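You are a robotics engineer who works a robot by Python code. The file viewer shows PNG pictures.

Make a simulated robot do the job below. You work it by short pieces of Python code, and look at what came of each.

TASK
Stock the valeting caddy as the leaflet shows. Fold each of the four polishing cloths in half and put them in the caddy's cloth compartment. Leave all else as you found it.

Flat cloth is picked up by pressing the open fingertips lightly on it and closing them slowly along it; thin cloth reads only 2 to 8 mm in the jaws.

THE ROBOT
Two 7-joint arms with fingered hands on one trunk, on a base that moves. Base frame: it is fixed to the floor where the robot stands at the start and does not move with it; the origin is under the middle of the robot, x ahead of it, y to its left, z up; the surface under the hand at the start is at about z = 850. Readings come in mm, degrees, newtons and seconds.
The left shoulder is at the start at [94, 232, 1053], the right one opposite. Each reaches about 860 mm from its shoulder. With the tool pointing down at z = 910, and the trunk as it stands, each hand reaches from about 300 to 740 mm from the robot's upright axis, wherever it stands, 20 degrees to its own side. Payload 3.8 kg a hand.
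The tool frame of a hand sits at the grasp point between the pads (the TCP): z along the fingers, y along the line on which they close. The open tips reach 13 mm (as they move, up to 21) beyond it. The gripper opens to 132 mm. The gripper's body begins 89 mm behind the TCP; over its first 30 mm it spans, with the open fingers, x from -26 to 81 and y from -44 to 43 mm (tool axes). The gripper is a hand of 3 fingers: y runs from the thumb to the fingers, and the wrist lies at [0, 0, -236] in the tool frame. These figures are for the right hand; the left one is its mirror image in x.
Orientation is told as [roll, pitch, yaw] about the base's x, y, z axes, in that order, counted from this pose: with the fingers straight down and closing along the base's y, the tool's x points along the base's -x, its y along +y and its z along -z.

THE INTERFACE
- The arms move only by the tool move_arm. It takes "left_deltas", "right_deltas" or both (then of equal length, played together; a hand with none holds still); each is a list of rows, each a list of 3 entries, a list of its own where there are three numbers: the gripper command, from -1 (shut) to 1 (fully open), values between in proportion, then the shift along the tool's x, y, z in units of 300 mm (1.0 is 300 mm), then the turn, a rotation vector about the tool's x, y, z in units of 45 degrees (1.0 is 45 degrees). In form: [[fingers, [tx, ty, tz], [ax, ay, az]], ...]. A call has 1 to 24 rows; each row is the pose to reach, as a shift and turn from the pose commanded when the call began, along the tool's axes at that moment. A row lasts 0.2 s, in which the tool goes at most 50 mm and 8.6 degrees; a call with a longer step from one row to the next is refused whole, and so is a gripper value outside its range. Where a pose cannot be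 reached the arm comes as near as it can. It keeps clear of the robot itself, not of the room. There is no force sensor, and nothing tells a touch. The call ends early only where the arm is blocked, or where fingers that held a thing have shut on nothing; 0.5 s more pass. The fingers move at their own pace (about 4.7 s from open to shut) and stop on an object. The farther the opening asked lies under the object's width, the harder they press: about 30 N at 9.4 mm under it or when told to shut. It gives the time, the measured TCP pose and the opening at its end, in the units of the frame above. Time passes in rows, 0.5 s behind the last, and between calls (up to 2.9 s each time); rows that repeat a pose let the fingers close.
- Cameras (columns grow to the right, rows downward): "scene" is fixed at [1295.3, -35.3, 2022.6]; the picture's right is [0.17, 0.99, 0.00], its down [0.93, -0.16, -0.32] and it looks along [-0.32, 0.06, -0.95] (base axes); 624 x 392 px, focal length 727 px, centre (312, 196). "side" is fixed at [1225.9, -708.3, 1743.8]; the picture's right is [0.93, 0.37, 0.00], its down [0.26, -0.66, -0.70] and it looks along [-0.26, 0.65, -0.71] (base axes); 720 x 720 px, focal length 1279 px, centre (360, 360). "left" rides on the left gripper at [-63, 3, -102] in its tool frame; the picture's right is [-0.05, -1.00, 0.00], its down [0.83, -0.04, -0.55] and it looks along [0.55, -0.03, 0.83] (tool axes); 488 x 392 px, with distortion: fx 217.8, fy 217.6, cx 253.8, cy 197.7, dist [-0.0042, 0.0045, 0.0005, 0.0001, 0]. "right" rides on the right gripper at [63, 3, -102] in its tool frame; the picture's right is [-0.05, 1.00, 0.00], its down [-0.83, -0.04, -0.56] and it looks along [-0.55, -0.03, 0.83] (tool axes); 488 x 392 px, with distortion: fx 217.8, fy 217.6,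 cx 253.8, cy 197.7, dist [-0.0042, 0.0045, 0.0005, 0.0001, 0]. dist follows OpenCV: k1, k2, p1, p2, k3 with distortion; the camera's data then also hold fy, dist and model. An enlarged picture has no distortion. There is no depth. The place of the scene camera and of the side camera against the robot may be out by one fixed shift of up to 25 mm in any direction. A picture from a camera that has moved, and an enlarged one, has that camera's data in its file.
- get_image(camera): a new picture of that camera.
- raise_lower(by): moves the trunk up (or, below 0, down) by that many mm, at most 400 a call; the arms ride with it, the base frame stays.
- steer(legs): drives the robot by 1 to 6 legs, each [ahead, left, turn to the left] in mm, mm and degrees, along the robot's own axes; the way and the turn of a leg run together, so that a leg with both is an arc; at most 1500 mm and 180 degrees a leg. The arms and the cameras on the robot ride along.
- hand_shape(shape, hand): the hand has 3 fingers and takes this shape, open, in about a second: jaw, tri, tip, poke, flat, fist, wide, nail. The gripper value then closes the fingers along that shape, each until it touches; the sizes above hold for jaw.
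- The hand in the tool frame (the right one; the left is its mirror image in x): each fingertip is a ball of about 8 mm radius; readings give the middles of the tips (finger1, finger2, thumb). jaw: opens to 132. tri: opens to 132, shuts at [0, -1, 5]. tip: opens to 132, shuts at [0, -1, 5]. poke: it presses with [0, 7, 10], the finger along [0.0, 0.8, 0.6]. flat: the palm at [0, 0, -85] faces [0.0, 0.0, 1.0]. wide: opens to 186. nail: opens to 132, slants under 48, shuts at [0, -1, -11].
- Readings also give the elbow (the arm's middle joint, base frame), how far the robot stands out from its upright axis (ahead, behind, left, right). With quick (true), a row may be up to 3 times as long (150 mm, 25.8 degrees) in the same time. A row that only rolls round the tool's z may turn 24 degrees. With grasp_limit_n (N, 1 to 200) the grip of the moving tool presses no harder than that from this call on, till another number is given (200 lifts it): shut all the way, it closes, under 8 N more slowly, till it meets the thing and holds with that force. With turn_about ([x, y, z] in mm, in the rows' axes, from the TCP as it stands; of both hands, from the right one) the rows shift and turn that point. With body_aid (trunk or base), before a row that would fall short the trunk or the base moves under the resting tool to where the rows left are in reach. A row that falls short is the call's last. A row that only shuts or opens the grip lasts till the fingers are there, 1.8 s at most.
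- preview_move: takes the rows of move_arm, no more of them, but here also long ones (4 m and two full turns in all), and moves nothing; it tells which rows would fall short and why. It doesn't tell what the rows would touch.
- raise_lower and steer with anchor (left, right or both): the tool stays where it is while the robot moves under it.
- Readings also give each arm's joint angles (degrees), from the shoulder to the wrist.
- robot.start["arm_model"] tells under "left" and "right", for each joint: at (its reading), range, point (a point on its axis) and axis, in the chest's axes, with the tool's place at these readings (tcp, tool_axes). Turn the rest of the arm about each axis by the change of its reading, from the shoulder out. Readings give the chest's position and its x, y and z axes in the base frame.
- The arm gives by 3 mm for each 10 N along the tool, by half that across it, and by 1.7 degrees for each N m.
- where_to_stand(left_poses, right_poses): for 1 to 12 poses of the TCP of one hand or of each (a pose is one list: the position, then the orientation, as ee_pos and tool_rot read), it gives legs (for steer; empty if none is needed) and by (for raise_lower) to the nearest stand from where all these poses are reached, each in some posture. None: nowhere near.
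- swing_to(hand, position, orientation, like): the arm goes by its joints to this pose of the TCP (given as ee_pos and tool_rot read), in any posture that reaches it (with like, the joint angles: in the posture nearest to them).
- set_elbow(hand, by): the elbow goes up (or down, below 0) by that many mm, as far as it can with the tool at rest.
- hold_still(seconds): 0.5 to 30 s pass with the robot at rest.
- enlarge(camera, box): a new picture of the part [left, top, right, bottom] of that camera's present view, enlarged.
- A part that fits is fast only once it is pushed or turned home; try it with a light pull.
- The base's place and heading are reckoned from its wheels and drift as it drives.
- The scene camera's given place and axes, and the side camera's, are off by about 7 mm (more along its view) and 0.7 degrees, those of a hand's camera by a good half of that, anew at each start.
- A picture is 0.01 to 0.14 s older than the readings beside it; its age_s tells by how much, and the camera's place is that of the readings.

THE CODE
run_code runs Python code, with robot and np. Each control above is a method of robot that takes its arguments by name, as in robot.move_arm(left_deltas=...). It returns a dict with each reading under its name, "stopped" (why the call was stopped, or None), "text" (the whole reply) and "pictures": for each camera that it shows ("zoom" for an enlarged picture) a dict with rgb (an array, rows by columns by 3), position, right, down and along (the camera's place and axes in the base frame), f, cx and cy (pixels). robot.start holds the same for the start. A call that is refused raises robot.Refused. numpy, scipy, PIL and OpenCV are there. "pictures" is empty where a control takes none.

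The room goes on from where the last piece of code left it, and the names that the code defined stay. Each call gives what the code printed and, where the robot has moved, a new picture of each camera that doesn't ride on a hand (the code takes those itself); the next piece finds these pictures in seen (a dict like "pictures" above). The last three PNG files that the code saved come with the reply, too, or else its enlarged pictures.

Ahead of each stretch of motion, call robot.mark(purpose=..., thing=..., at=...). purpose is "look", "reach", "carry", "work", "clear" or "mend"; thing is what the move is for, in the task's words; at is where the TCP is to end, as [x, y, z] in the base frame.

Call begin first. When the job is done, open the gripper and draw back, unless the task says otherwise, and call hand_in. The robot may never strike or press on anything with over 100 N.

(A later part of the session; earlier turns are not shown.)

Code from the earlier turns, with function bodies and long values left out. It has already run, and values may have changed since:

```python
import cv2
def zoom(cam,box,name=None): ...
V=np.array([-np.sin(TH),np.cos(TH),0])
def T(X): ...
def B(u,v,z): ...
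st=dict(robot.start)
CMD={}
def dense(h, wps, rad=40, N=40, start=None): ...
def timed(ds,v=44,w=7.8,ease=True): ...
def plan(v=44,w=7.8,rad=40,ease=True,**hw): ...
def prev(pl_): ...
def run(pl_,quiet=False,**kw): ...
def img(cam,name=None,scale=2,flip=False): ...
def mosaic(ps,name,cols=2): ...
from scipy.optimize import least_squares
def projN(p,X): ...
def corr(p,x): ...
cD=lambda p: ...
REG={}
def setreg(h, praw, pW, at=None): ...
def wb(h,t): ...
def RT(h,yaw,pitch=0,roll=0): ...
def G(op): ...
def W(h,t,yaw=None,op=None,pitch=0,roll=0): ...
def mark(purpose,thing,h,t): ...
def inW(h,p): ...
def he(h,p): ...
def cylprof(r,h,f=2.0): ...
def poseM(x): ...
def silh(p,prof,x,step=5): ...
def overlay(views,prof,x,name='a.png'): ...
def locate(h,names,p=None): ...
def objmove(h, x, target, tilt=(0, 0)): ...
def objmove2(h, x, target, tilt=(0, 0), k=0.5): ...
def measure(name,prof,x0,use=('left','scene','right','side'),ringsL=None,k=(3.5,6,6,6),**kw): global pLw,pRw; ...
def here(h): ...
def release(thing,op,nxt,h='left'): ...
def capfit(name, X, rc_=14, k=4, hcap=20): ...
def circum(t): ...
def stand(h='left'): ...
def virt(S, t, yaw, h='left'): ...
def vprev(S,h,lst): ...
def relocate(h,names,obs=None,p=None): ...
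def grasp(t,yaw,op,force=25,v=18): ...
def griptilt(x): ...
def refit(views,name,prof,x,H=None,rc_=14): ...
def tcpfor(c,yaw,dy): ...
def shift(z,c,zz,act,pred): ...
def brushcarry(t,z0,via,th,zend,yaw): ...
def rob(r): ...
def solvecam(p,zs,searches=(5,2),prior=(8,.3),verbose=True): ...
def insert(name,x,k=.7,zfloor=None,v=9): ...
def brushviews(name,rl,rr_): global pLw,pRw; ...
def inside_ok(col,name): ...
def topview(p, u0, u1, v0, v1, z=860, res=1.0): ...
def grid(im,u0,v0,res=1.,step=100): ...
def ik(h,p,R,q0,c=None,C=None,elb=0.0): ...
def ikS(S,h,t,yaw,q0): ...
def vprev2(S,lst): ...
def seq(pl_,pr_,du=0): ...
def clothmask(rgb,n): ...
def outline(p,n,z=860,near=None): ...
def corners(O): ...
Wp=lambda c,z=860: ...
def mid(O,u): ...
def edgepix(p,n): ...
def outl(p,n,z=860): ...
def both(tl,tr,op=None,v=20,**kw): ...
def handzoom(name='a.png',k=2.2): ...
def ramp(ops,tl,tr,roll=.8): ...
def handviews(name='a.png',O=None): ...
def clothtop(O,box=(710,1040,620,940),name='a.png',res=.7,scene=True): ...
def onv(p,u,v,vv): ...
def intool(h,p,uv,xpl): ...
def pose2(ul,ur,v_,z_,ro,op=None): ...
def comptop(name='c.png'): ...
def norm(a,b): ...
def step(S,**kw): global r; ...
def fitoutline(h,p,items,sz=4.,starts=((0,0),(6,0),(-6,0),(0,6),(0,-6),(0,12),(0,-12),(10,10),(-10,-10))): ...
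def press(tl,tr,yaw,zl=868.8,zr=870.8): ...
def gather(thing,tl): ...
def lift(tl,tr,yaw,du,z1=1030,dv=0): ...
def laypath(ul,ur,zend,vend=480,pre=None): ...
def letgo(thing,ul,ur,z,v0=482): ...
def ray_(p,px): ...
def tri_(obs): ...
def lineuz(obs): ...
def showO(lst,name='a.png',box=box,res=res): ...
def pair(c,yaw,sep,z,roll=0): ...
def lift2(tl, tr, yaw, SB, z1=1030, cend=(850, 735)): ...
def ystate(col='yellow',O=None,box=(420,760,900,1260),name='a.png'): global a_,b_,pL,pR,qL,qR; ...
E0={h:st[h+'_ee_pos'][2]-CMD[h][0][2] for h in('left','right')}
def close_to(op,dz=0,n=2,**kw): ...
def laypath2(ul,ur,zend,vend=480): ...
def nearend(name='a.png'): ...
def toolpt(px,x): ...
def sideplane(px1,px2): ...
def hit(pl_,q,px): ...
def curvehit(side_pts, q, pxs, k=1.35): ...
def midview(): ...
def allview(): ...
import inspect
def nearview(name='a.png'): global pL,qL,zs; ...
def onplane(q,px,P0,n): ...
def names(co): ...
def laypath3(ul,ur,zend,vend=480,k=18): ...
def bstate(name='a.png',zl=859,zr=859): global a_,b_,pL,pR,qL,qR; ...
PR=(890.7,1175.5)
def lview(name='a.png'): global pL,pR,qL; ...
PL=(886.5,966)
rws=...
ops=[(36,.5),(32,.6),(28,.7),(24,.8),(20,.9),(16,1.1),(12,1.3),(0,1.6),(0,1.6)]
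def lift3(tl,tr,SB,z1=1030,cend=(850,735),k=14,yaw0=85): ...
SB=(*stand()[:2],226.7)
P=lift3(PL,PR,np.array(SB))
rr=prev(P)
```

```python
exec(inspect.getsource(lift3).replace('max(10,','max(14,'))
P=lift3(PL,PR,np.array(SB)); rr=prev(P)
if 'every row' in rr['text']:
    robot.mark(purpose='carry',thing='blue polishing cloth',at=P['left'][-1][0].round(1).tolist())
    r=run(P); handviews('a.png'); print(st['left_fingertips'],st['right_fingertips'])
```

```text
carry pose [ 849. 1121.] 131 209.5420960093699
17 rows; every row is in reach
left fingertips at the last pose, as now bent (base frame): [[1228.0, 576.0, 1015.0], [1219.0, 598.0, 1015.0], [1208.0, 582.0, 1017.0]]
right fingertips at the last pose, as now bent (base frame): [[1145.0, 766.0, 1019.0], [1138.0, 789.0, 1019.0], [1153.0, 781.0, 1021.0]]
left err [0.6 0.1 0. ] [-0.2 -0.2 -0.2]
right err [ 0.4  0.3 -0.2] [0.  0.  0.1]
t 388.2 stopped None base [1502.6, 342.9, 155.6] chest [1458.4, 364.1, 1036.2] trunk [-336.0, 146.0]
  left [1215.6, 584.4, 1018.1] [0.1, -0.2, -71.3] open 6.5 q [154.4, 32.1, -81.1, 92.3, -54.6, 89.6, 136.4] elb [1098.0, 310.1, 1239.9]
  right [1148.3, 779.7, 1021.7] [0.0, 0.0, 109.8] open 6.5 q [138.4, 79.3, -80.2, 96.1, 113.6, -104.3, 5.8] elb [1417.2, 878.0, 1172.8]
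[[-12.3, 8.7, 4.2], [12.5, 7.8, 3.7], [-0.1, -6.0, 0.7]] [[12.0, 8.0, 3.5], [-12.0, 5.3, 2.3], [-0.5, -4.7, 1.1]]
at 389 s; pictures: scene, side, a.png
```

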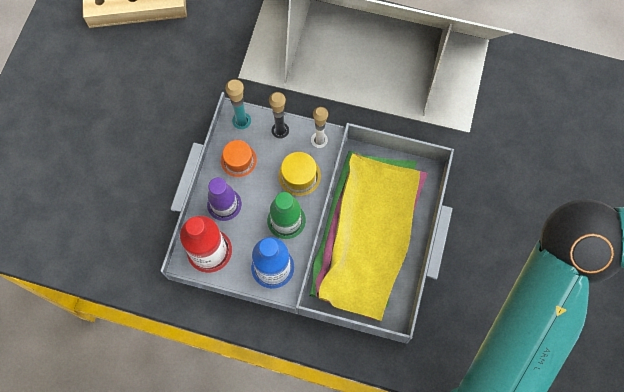

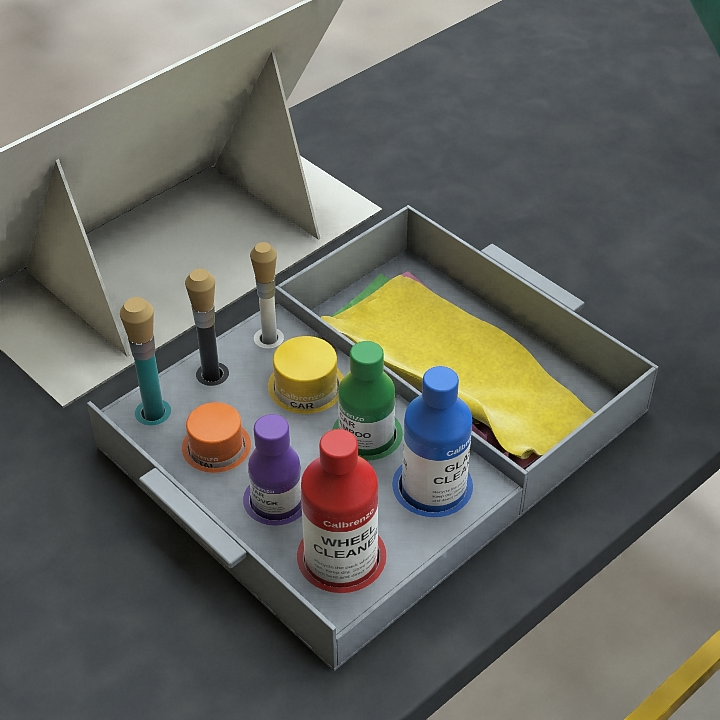

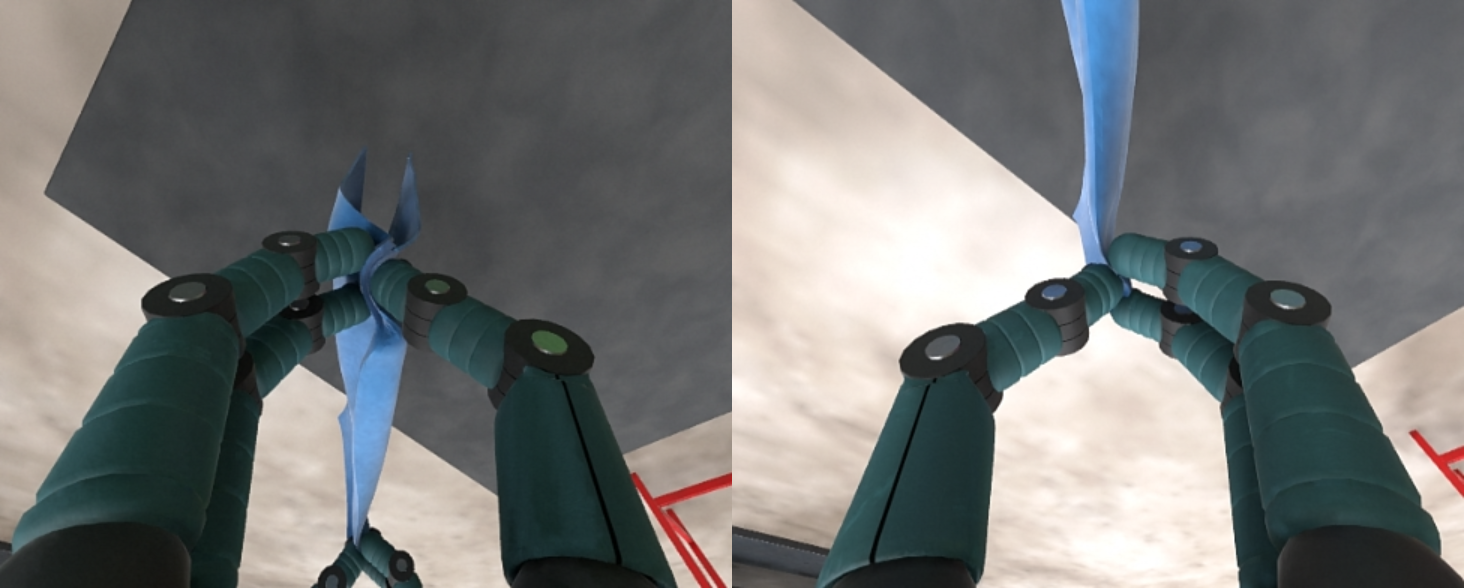

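```python
robot.mark(purpose='carry',thing='blue polishing cloth',at=wb('left',(955,735,1016)).round(1).tolist())
r=step(SB); print(here('left'),here('right'))
pL=img('left'); pR=img('right')
mosaic([cv2.resize(pL['rgb'],None,fx=2,fy=2),cv2.resize(pR['rgb'],None,fx=2,fy=2),zoom('side',[430,30,720,340])['rgb']],'a.png',2); print(st['left_fingertips'],st['right_fingertips'])
for h,p_ in(('left',pL),('right',pR)):
    q_=inW(h,he(h,p_))
    print(h,[(projN(q_,B(*X))[0]*2).round() for X in [(1008.8,613.9,916.5),(689.7,615.2,916.5),(1008.8,613.9,858),(689.7,615.2,858)]])
```

```text
leg [ 0.  0. 49.] clear 204.29783417685712
t 391.2 stopped None base [1503.4, 342.4, -154.3] chest [1458.8, 322.4, 1036.0] trunk [-337.0, 145.0]
  left [1134.0, 277.9, 1018.1] [0.2, -0.1, -21.4] open 6.2 q [154.3, 32.2, -81.1, 92.4, -54.6, 89.5, 136.4] elb [1268.0, 10.9, 1240.1]
  right [941.0, 352.4, 1021.5] [-0.1, 0.0, 159.7] open 5.9 q [138.4, 79.3, -80.2, 96.1, 113.6, -104.4, 5.8] elb [1038.9, 622.1, 1172.8]
(np.float64(1277.2279034444466), np.float64(928.7116694596942), np.float64(228.0626743066395))
[ 960.1  728.5 1016. ] [ 744.7  727.  1029.6]
[[-12.3, 8.7, 4.2], [12.5, 7.8, 3.7], [-0.1, -6.0, 0.7]] [[12.6, 5.9, 3.1], [-12.0, 5.3, 2.3], [-0.5, -4.7, 1.1]]
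left [array([789., 166.]), array([622., 605.]), array([729., 153.]), array([608., 544.])]
right [array([ 2909., -6123.]), array([716., 352.]), array([ 1054., -1254.]), array([681., 310.])]
at 392 s; pictures: scene, side, a.png
```

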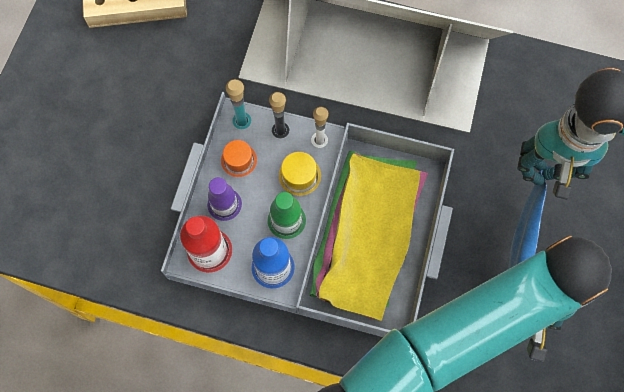

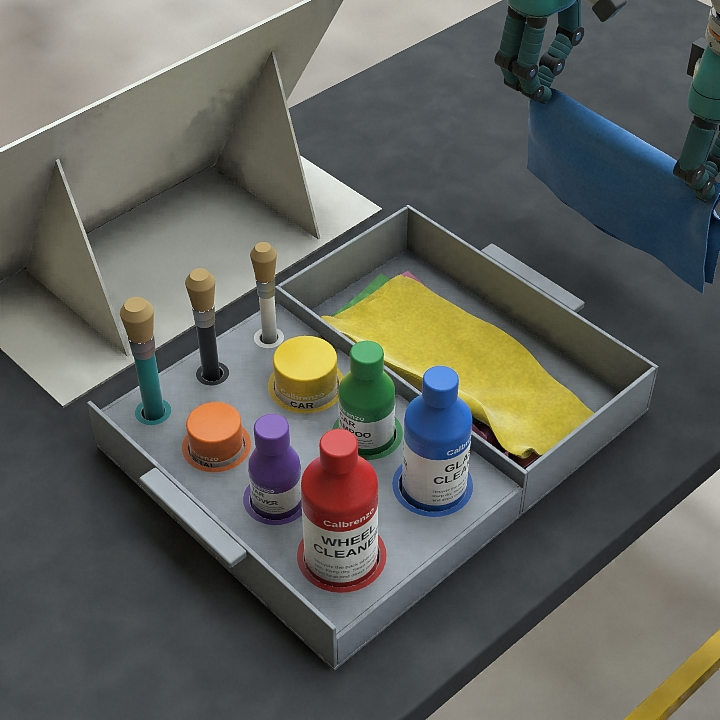

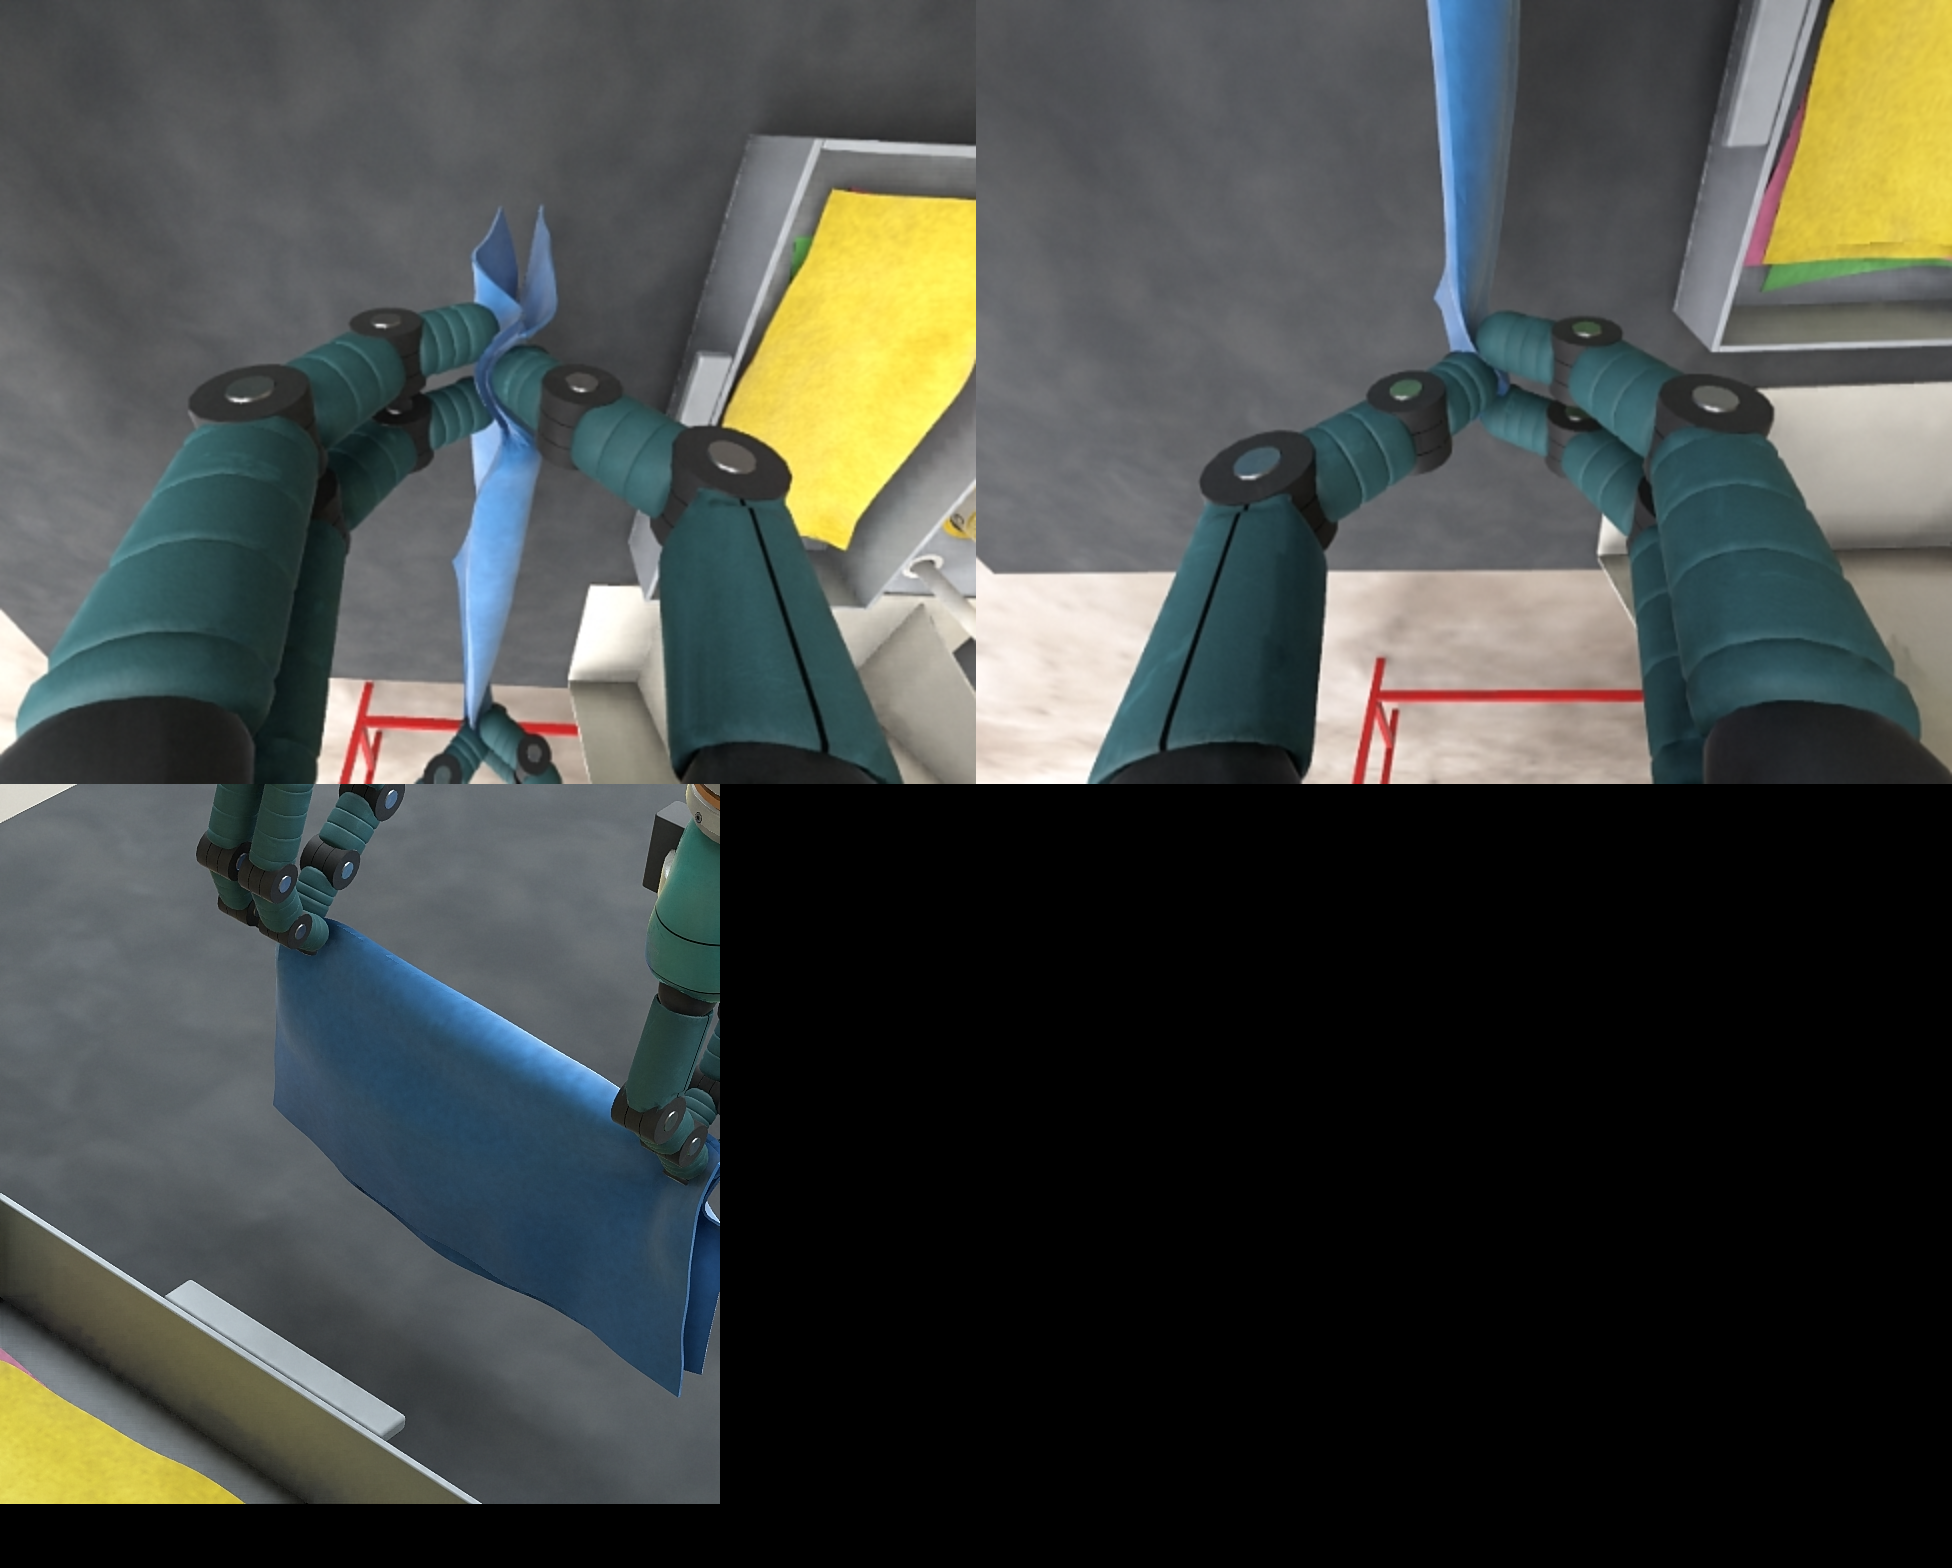

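```python
def fitreg(h,p,obs,yaw0=0,sy=2.,z0=0,sz=3.):
    pw=inW(h,he(h,p))
    def f(x):
        q=corr(pw,[x[0],x[1],x[2],0,0,x[3]]); return np.r_[np.concatenate([projN(q,B(*X))[0]-np.array(uv)/2 for X,uv in obs]),(x[3]-yaw0)/sy,(x[2]-z0)/sz]
    s=least_squares(f,np.zeros(4)); x=s.x; q=corr(pw,[x[0],x[1],x[2],0,0,x[3]]); setreg(h,he(h,p),q); print(h,T(x[:3]),x[3],s.fun.round(1),here(h),stand(h),REG[h][1][2]); return x
xl=fitreg('left',pL,[((1008.8,613.9,916.5),(820,140)),((1008.8,613.9,858),(750,135)),((689.7,615.2,858),(630,538)),((986.9,568.4,865),(833,190))],z0=1)
xr=fitreg('right',pR,[((689.7,615.2,916.5),(736,351)),((689.7,615.2,858),(699,312)),((723,586,866),(769,265))],yaw0=xl[3]+.8,sy=.3,z0=1,sz=2)
q1=cD(zoom('side',[430,30,720,340])); qL=inW('left',he('left',pL)); qR=inW('right',he('right',pR))
print(tri_([(q1,(679,612)),(qL,(541/2,206/2))]),tri_([(q1,(701,589)),(qL,(500/2,207/2))]))
o,d=ray_(q1,(274,320)); t=(738-o@V)/(d@V); print(T(o+t*d))
for h in('left','right'): print(h,projN(q1,B(*here(h))-[0,0,4]))
```

```text
left [-5.5  8.8  0.1] -1.6572804950596172 [ 0.4  1.1  1.2 -0.3 -0.1  0.4 -1.8 -1.5 -0.8 -0.3] [ 954.6  739.1 1016.1] (np.float64(1277.3380804928745), np.float64(930.0352476910865), np.float64(-133.59460618842007)) -2.005142735611571
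right [ 3.2 12.   1. ] -0.7551351296414075 [ 1.5  0.9  0.7 -0.3 -2.3 -0.8  0.3 -0. ] [ 747.9  739.9 1030.5] (np.float64(1277.2069187599377), np.float64(930.1254223814282), np.float64(-133.51615971286532)) 9.04290478500343
(array([980. , 723.5, 916.9]), [0.7, 0.7]) (array([978.7, 741. , 917.6]), [1.1, 1.1])
[744.5 738.  929.9]
left [[696.7 385.4]]
right [[303.7 139. ]]
at 392 s; pictures: 1135_zoom.png
```

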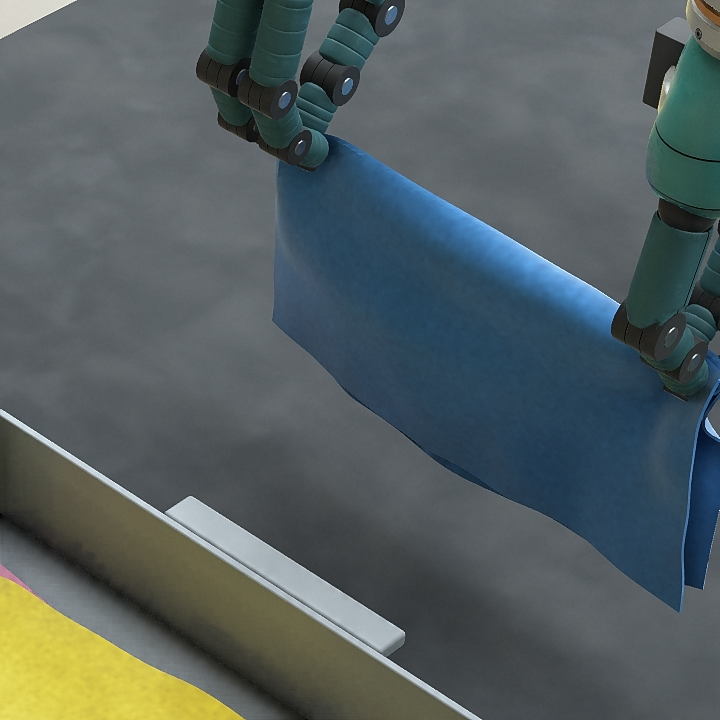

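```python
P=laypath3(954,747,900,vend=481,k=9); rr=prev(P)
if 'every row' in rr['text']:
    mark('carry','blue polishing cloth','left',(954,490,900))
    r=run(P); allview()
```

```text
19 rows; every row is in reach
left fingertips at the last pose, as now bent (base frame): [[1060.0, 49.0, 898.0], [1037.0, 57.0, 898.0], [1043.0, 40.0, 902.0]]
right fingertips at the last pose, as now bent (base frame): [[857.0, 101.0, 890.0], [835.0, 109.0, 890.0], [850.0, 115.0, 889.0]]
right err [-0.4  0.2 -0.1] [ 0.2 -0.2 -0.1]
left err [-0.4  0.7  0.7] [-0.1  0.   0. ]
t 396.8 stopped None base [1503.4, 342.4, -154.3] chest [1458.8, 322.7, 1036.3] trunk [-337.0, 145.0]
  left [1045.0, 45.8, 902.7] [-3.1, 0.0, -20.7] open 6.2 q [135.4, 51.5, -90.4, 90.8, -73.0, 86.0, 110.2] elb [1293.0, -115.2, 1154.9]
  right [847.9, 110.8, 890.9] [11.8, 0.1, 159.1] open 5.9 q [125.8, 40.8, -81.2, 53.7, 100.6, -81.6, -3.0] elb [1012.0, 416.1, 1099.0]
at 397 s; pictures: scene, side, a.png
```

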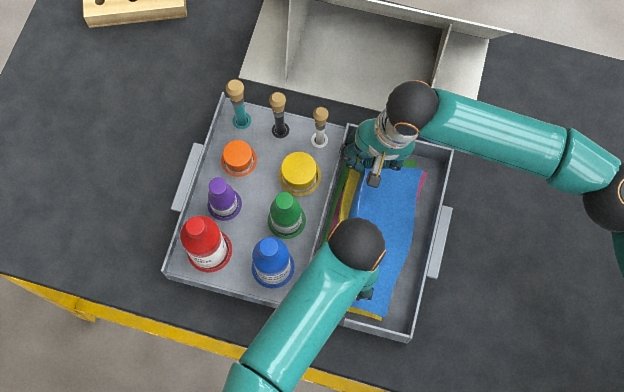

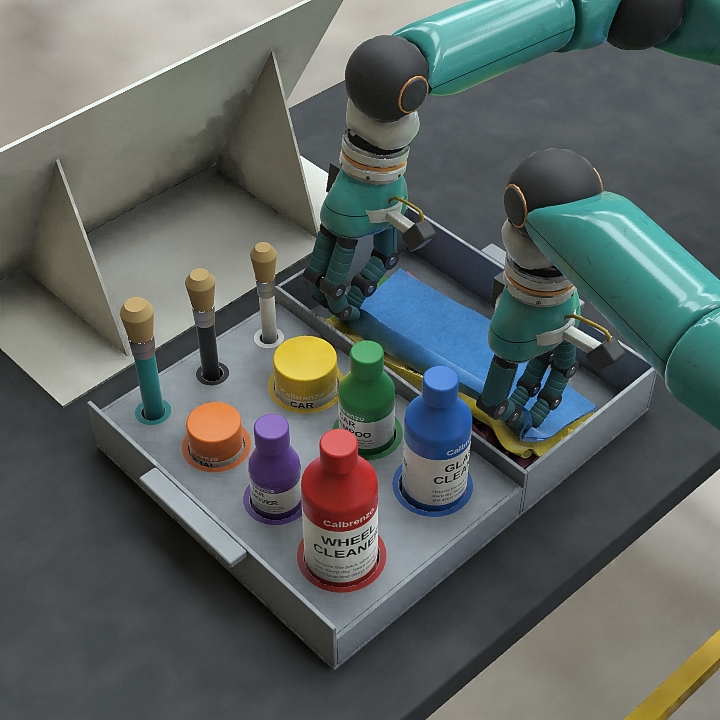

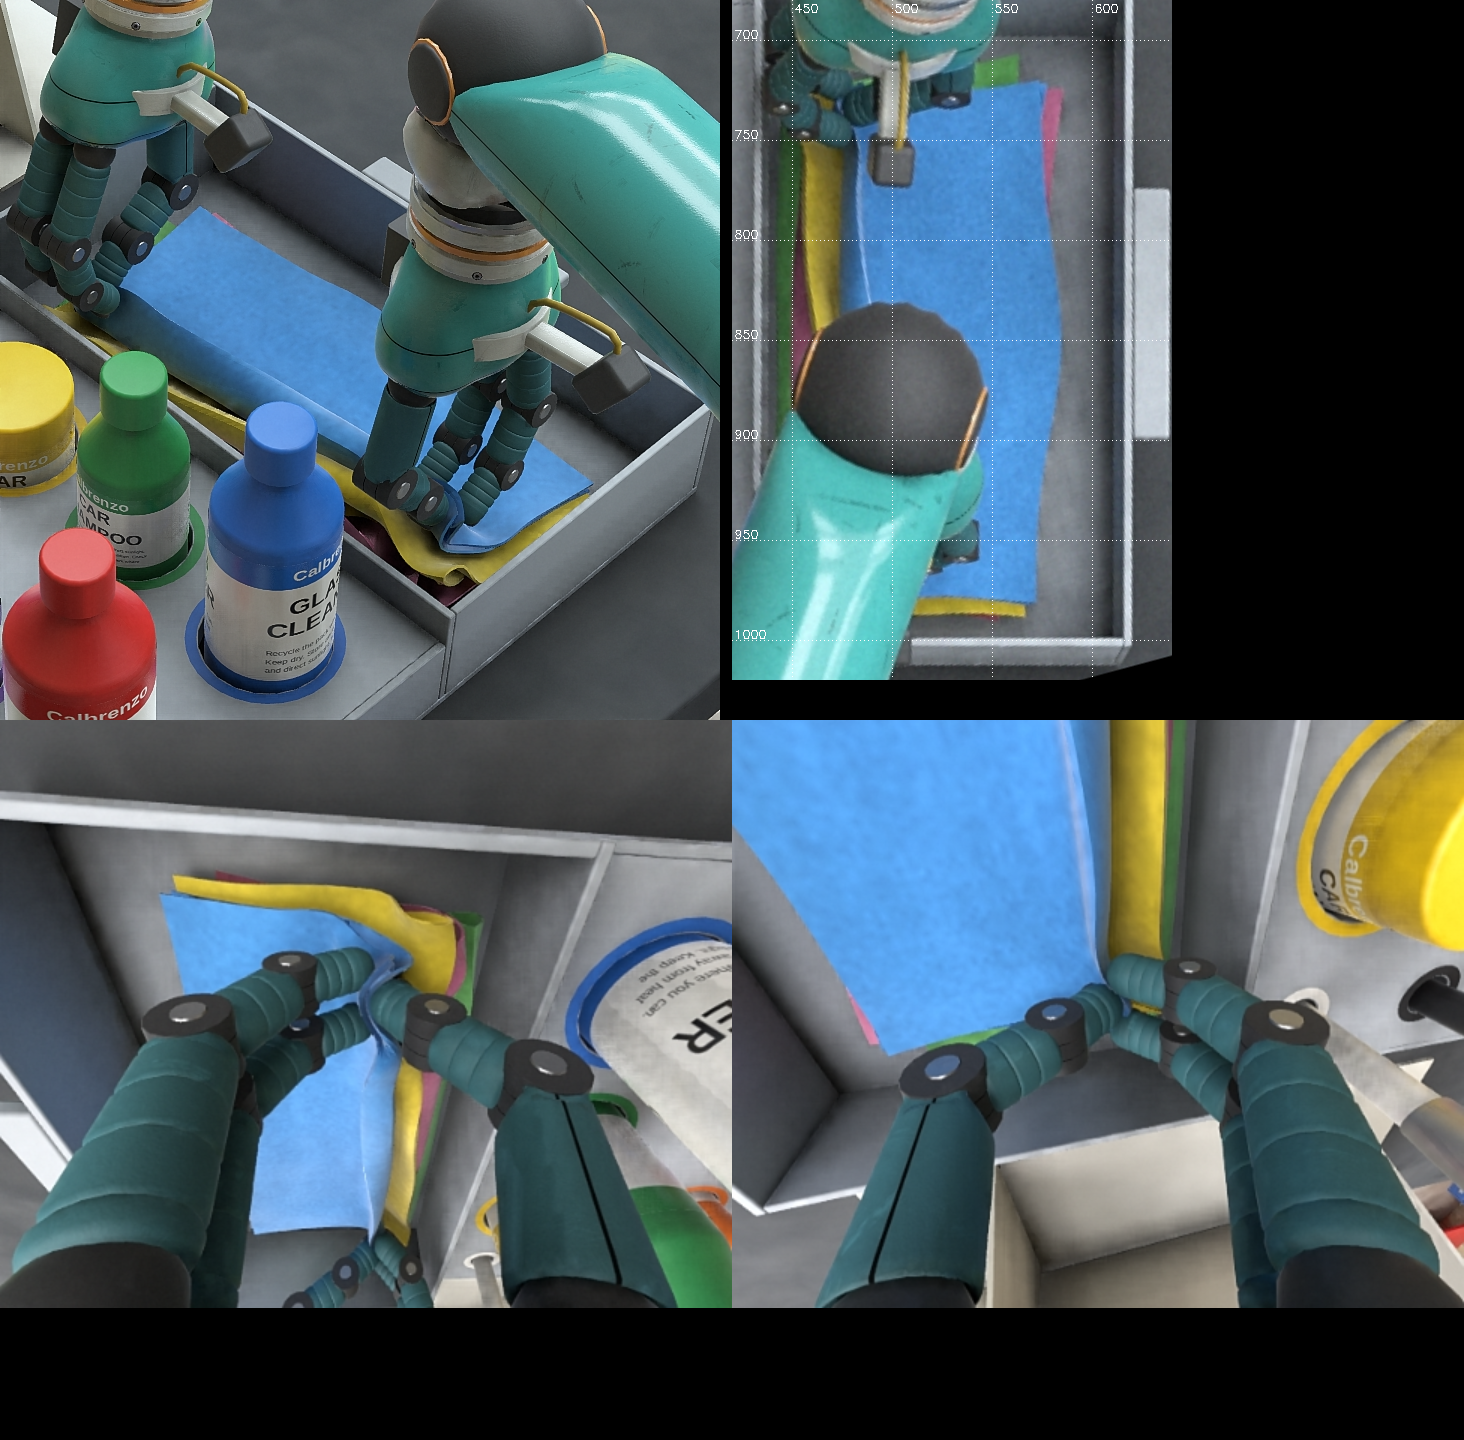

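```python
mark('clear','blue polishing cloth','left',(954,505,945))
run({'left':[(wb('left',(954,489,902)),RT('left',360,0,-4),G(19))]*2,'right':[(wb('right',(747,482,902)),RT('right',180,0,12),G(20))]*2},quiet=True)
P=plan(left=[W('left',(954,481,910),360,None,0,-8),W('left',(954,478,925),360,None,0,-9),W('left',(954,505,950),360,None,0,-2)],
       right=[W('right',(747,478,910),180,None,0,11),W('right',(747,477,925),180,None,0,10),W('right',(747,502,950),180,None,0,3)],v=13,rad=10)
r=run(P); allview()
```

```text
left err [0.  0.4 0.6] [-0.2 -0.2  0. ]
right err [0.4 1.1 0.3] [-0.1  0.  -0.1]
t 399.4 stopped None base [1503.4, 342.4, -154.3] chest [1458.8, 322.7, 1036.0] trunk [-337.0, 145.0]
  left [1050.7, 59.5, 952.6] [-2.1, -0.2, -20.7] open 18.3 q [140.6, 51.1, -89.2, 88.5, -67.9, 90.2, 109.8] elb [1296.9, -104.2, 1180.1]
  right [856.2, 131.4, 941.3] [3.1, 0.0, 159.1] open 21.4 q [132.5, 35.8, -83.8, 41.5, 104.0, -95.1, -8.6] elb [1030.2, 385.1, 1128.1]
at 399 s; pictures: scene, side, a.png
```

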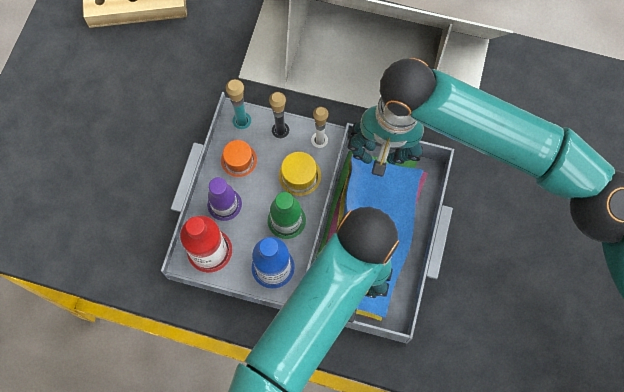

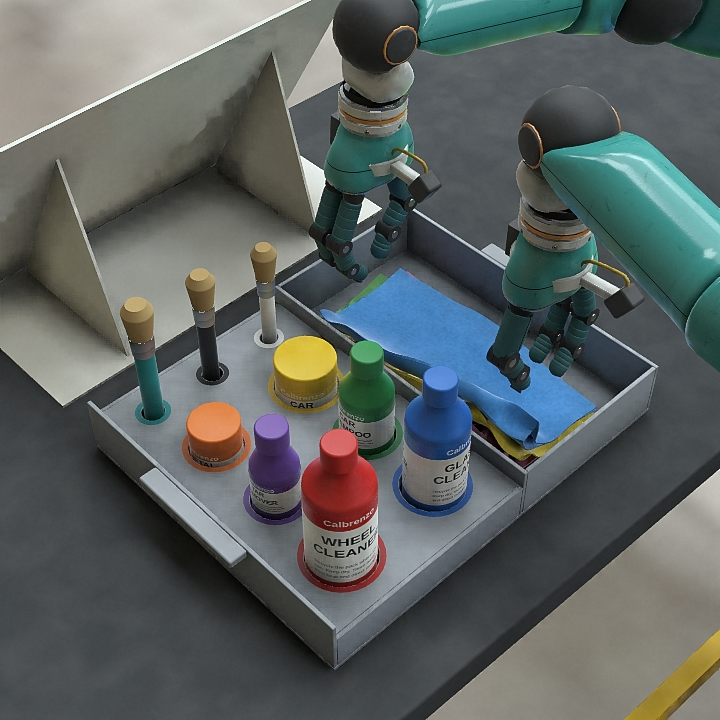

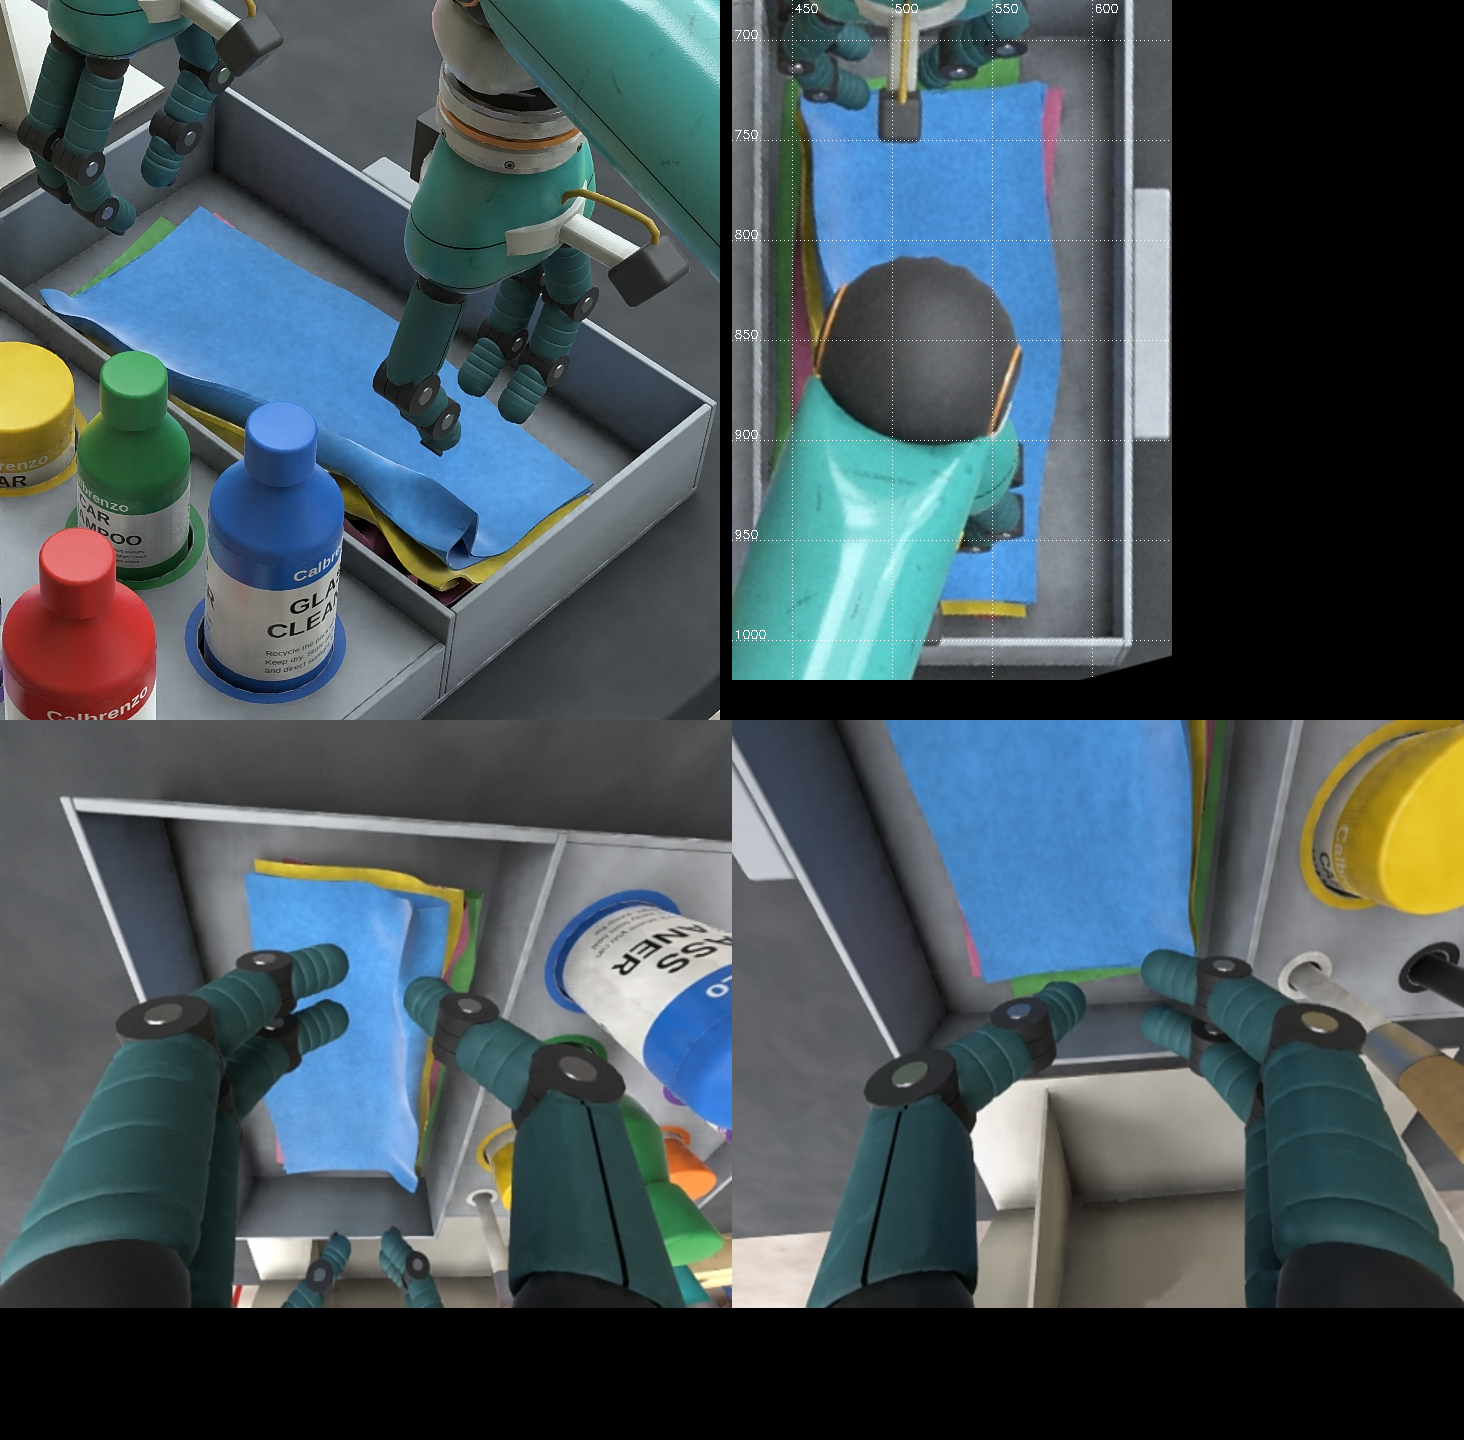

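```python
mark('work','smooth the fold of the blue polishing cloth','left',(946,482,897))
P=plan(left=[W('left',(946,516,930),360,None,0,-2),W('left',(946,515,908),360,None,0,-4),W('left',(946,487,904),360,None,0,-6),W('left',(946,482,897),360,None,0,-6)],
       right=[W('right',(750,503,930),180,18,0,3),W('right',(750,500,908),180,18,0,4),W('right',(750,481,904),180,18,0,6),W('right',(750,478,897),180,18,0,6)],v=12,rad=10)
rr=prev(P)
if 'every row' in rr['text']:
    r=run(P); print('give',{h:round(st[h+'_ee_pos'][2]-CMD[h][0][2]-E0[h],1) for h in E0}); allview()
```

```text
8 rows; every row is in reach
left fingertips at the last pose, as now bent (base frame): [[1052.0, 53.0, 891.0], [1030.0, 61.0, 891.0], [1028.0, 23.0, 897.0]]
right fingertips at the last pose, as now bent (base frame): [[855.0, 86.0, 885.0], [832.0, 93.0, 885.0], [857.0, 124.0, 882.0]]
left err [-0.1  0.4  0.3] [-0.2 -0.   0. ]
right err [0.  1.9 1.3] [-0.2  0.3 -0. ]
t 401.6 stopped None base [1503.4, 342.5, -154.4] chest [1459.2, 323.1, 1035.8] trunk [-337.0, 145.0]
  left [1035.0, 40.9, 899.3] [-6.2, -0.1, -20.7] open 18.3 q [136.4, 49.8, -92.4, 89.4, -75.0, 85.7, 110.2] elb [1287.0, -107.1, 1158.1]
  right [850.1, 108.7, 889.3] [6.3, -0.2, 159.2] open 16.4 q [127.4, 34.2, -82.6, 42.6, 101.2, -87.6, -7.4] elb [1025.1, 379.9, 1098.0]
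give {'left': np.float64(0.4), 'right': np.float64(1.4)}
at 402 s; pictures: scene, side, a.png
```

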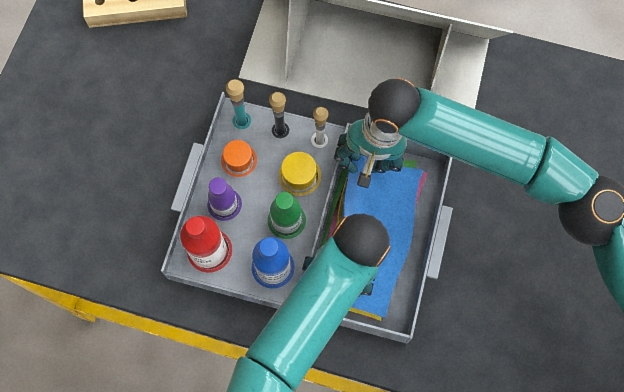

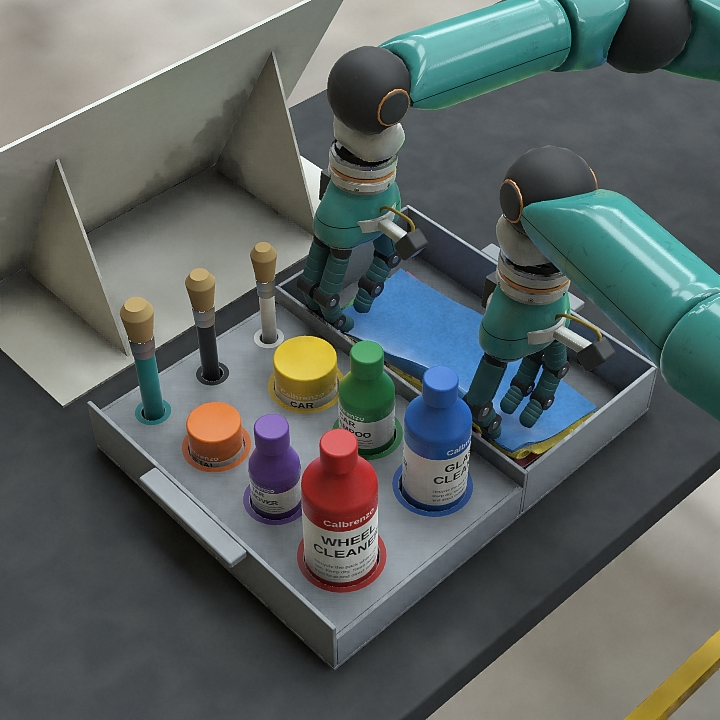

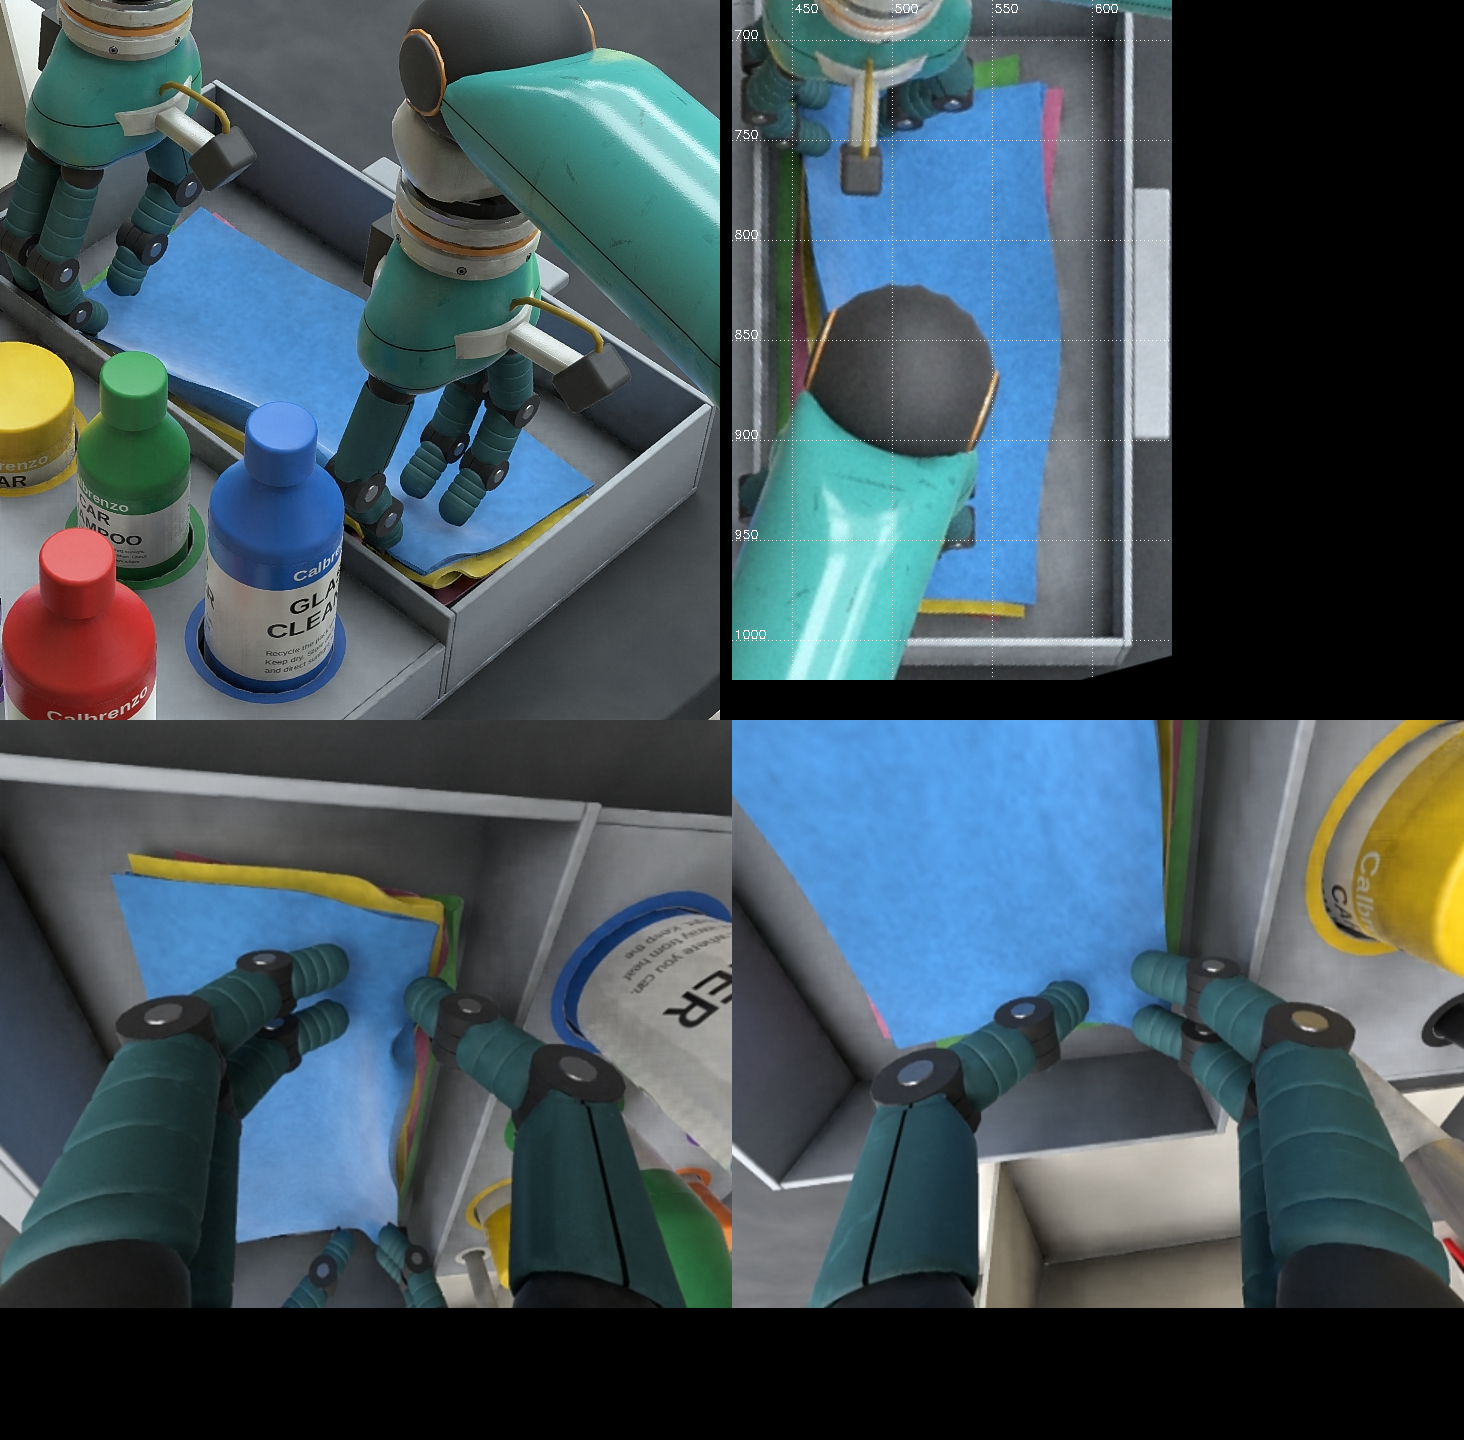

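```python
mark('clear','blue polishing cloth','left',(960,830,1060))
P1=plan(left=[W('left',(946,484,917),360,None,0,-6)],right=[W('right',(750,480,917),180,None,0,6)],v=10,ease=False)
ds=[dense('left',[W('left',(948,497,990),358,24,0,0),W('left',(952,600,1040),352,70),W('left',(960,830,1060),335,132)],50,start=P1['left'][-1]),
    dense('right',[W('right',(752,497,990),178,24,0,0),W('right',(757,620,1040),172,70),W('right',(770,900,1060),155,132)],50,start=P1['right'][-1])]
P2=timed(ds,v=36); P={h:P1[h]+p_ for h,p_ in zip(('left','right'),P2)}
rr=prev(P)
if 'every row' in rr['text']:
    r=run(P); comptop('a.png')
```

```text
18 rows; every row is in reach
left fingertips at the last pose, as now bent (base frame): [[1192.0, 365.0, 1056.0], [1176.0, 383.0, 1056.0], [1158.0, 348.0, 1058.0]]
right fingertips at the last pose, as now bent (base frame): [[1016.0, 476.0, 1046.0], [1000.0, 493.0, 1046.0], [1032.0, 507.0, 1047.0]]
left err [ 0.6  1.1 -0.2] [-0.1  0.2 -0.1]
right err [0.9 1.2 0.2] [-0.2  0.1 -0.1]
t 405.7 stopped None base [1503.4, 342.4, -154.3] chest [1458.8, 322.6, 1036.1] trunk [-337.0, 145.0]
  left [1171.8, 362.1, 1061.8] [-0.2, 0.1, -45.8] open 131.8 q [160.7, 21.3, -74.1, 83.9, -51.3, 93.9, 119.6] elb [1269.1, 82.2, 1259.0]
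  right [1019.4, 495.4, 1051.2] [0.2, 0.1, 134.1] open 131.8 q [141.4, 105.3, -73.0, 115.6, 122.2, -113.6, 29.9] elb [1116.9, 744.9, 1153.1]
at 406 s; pictures: scene, side, a.png
```

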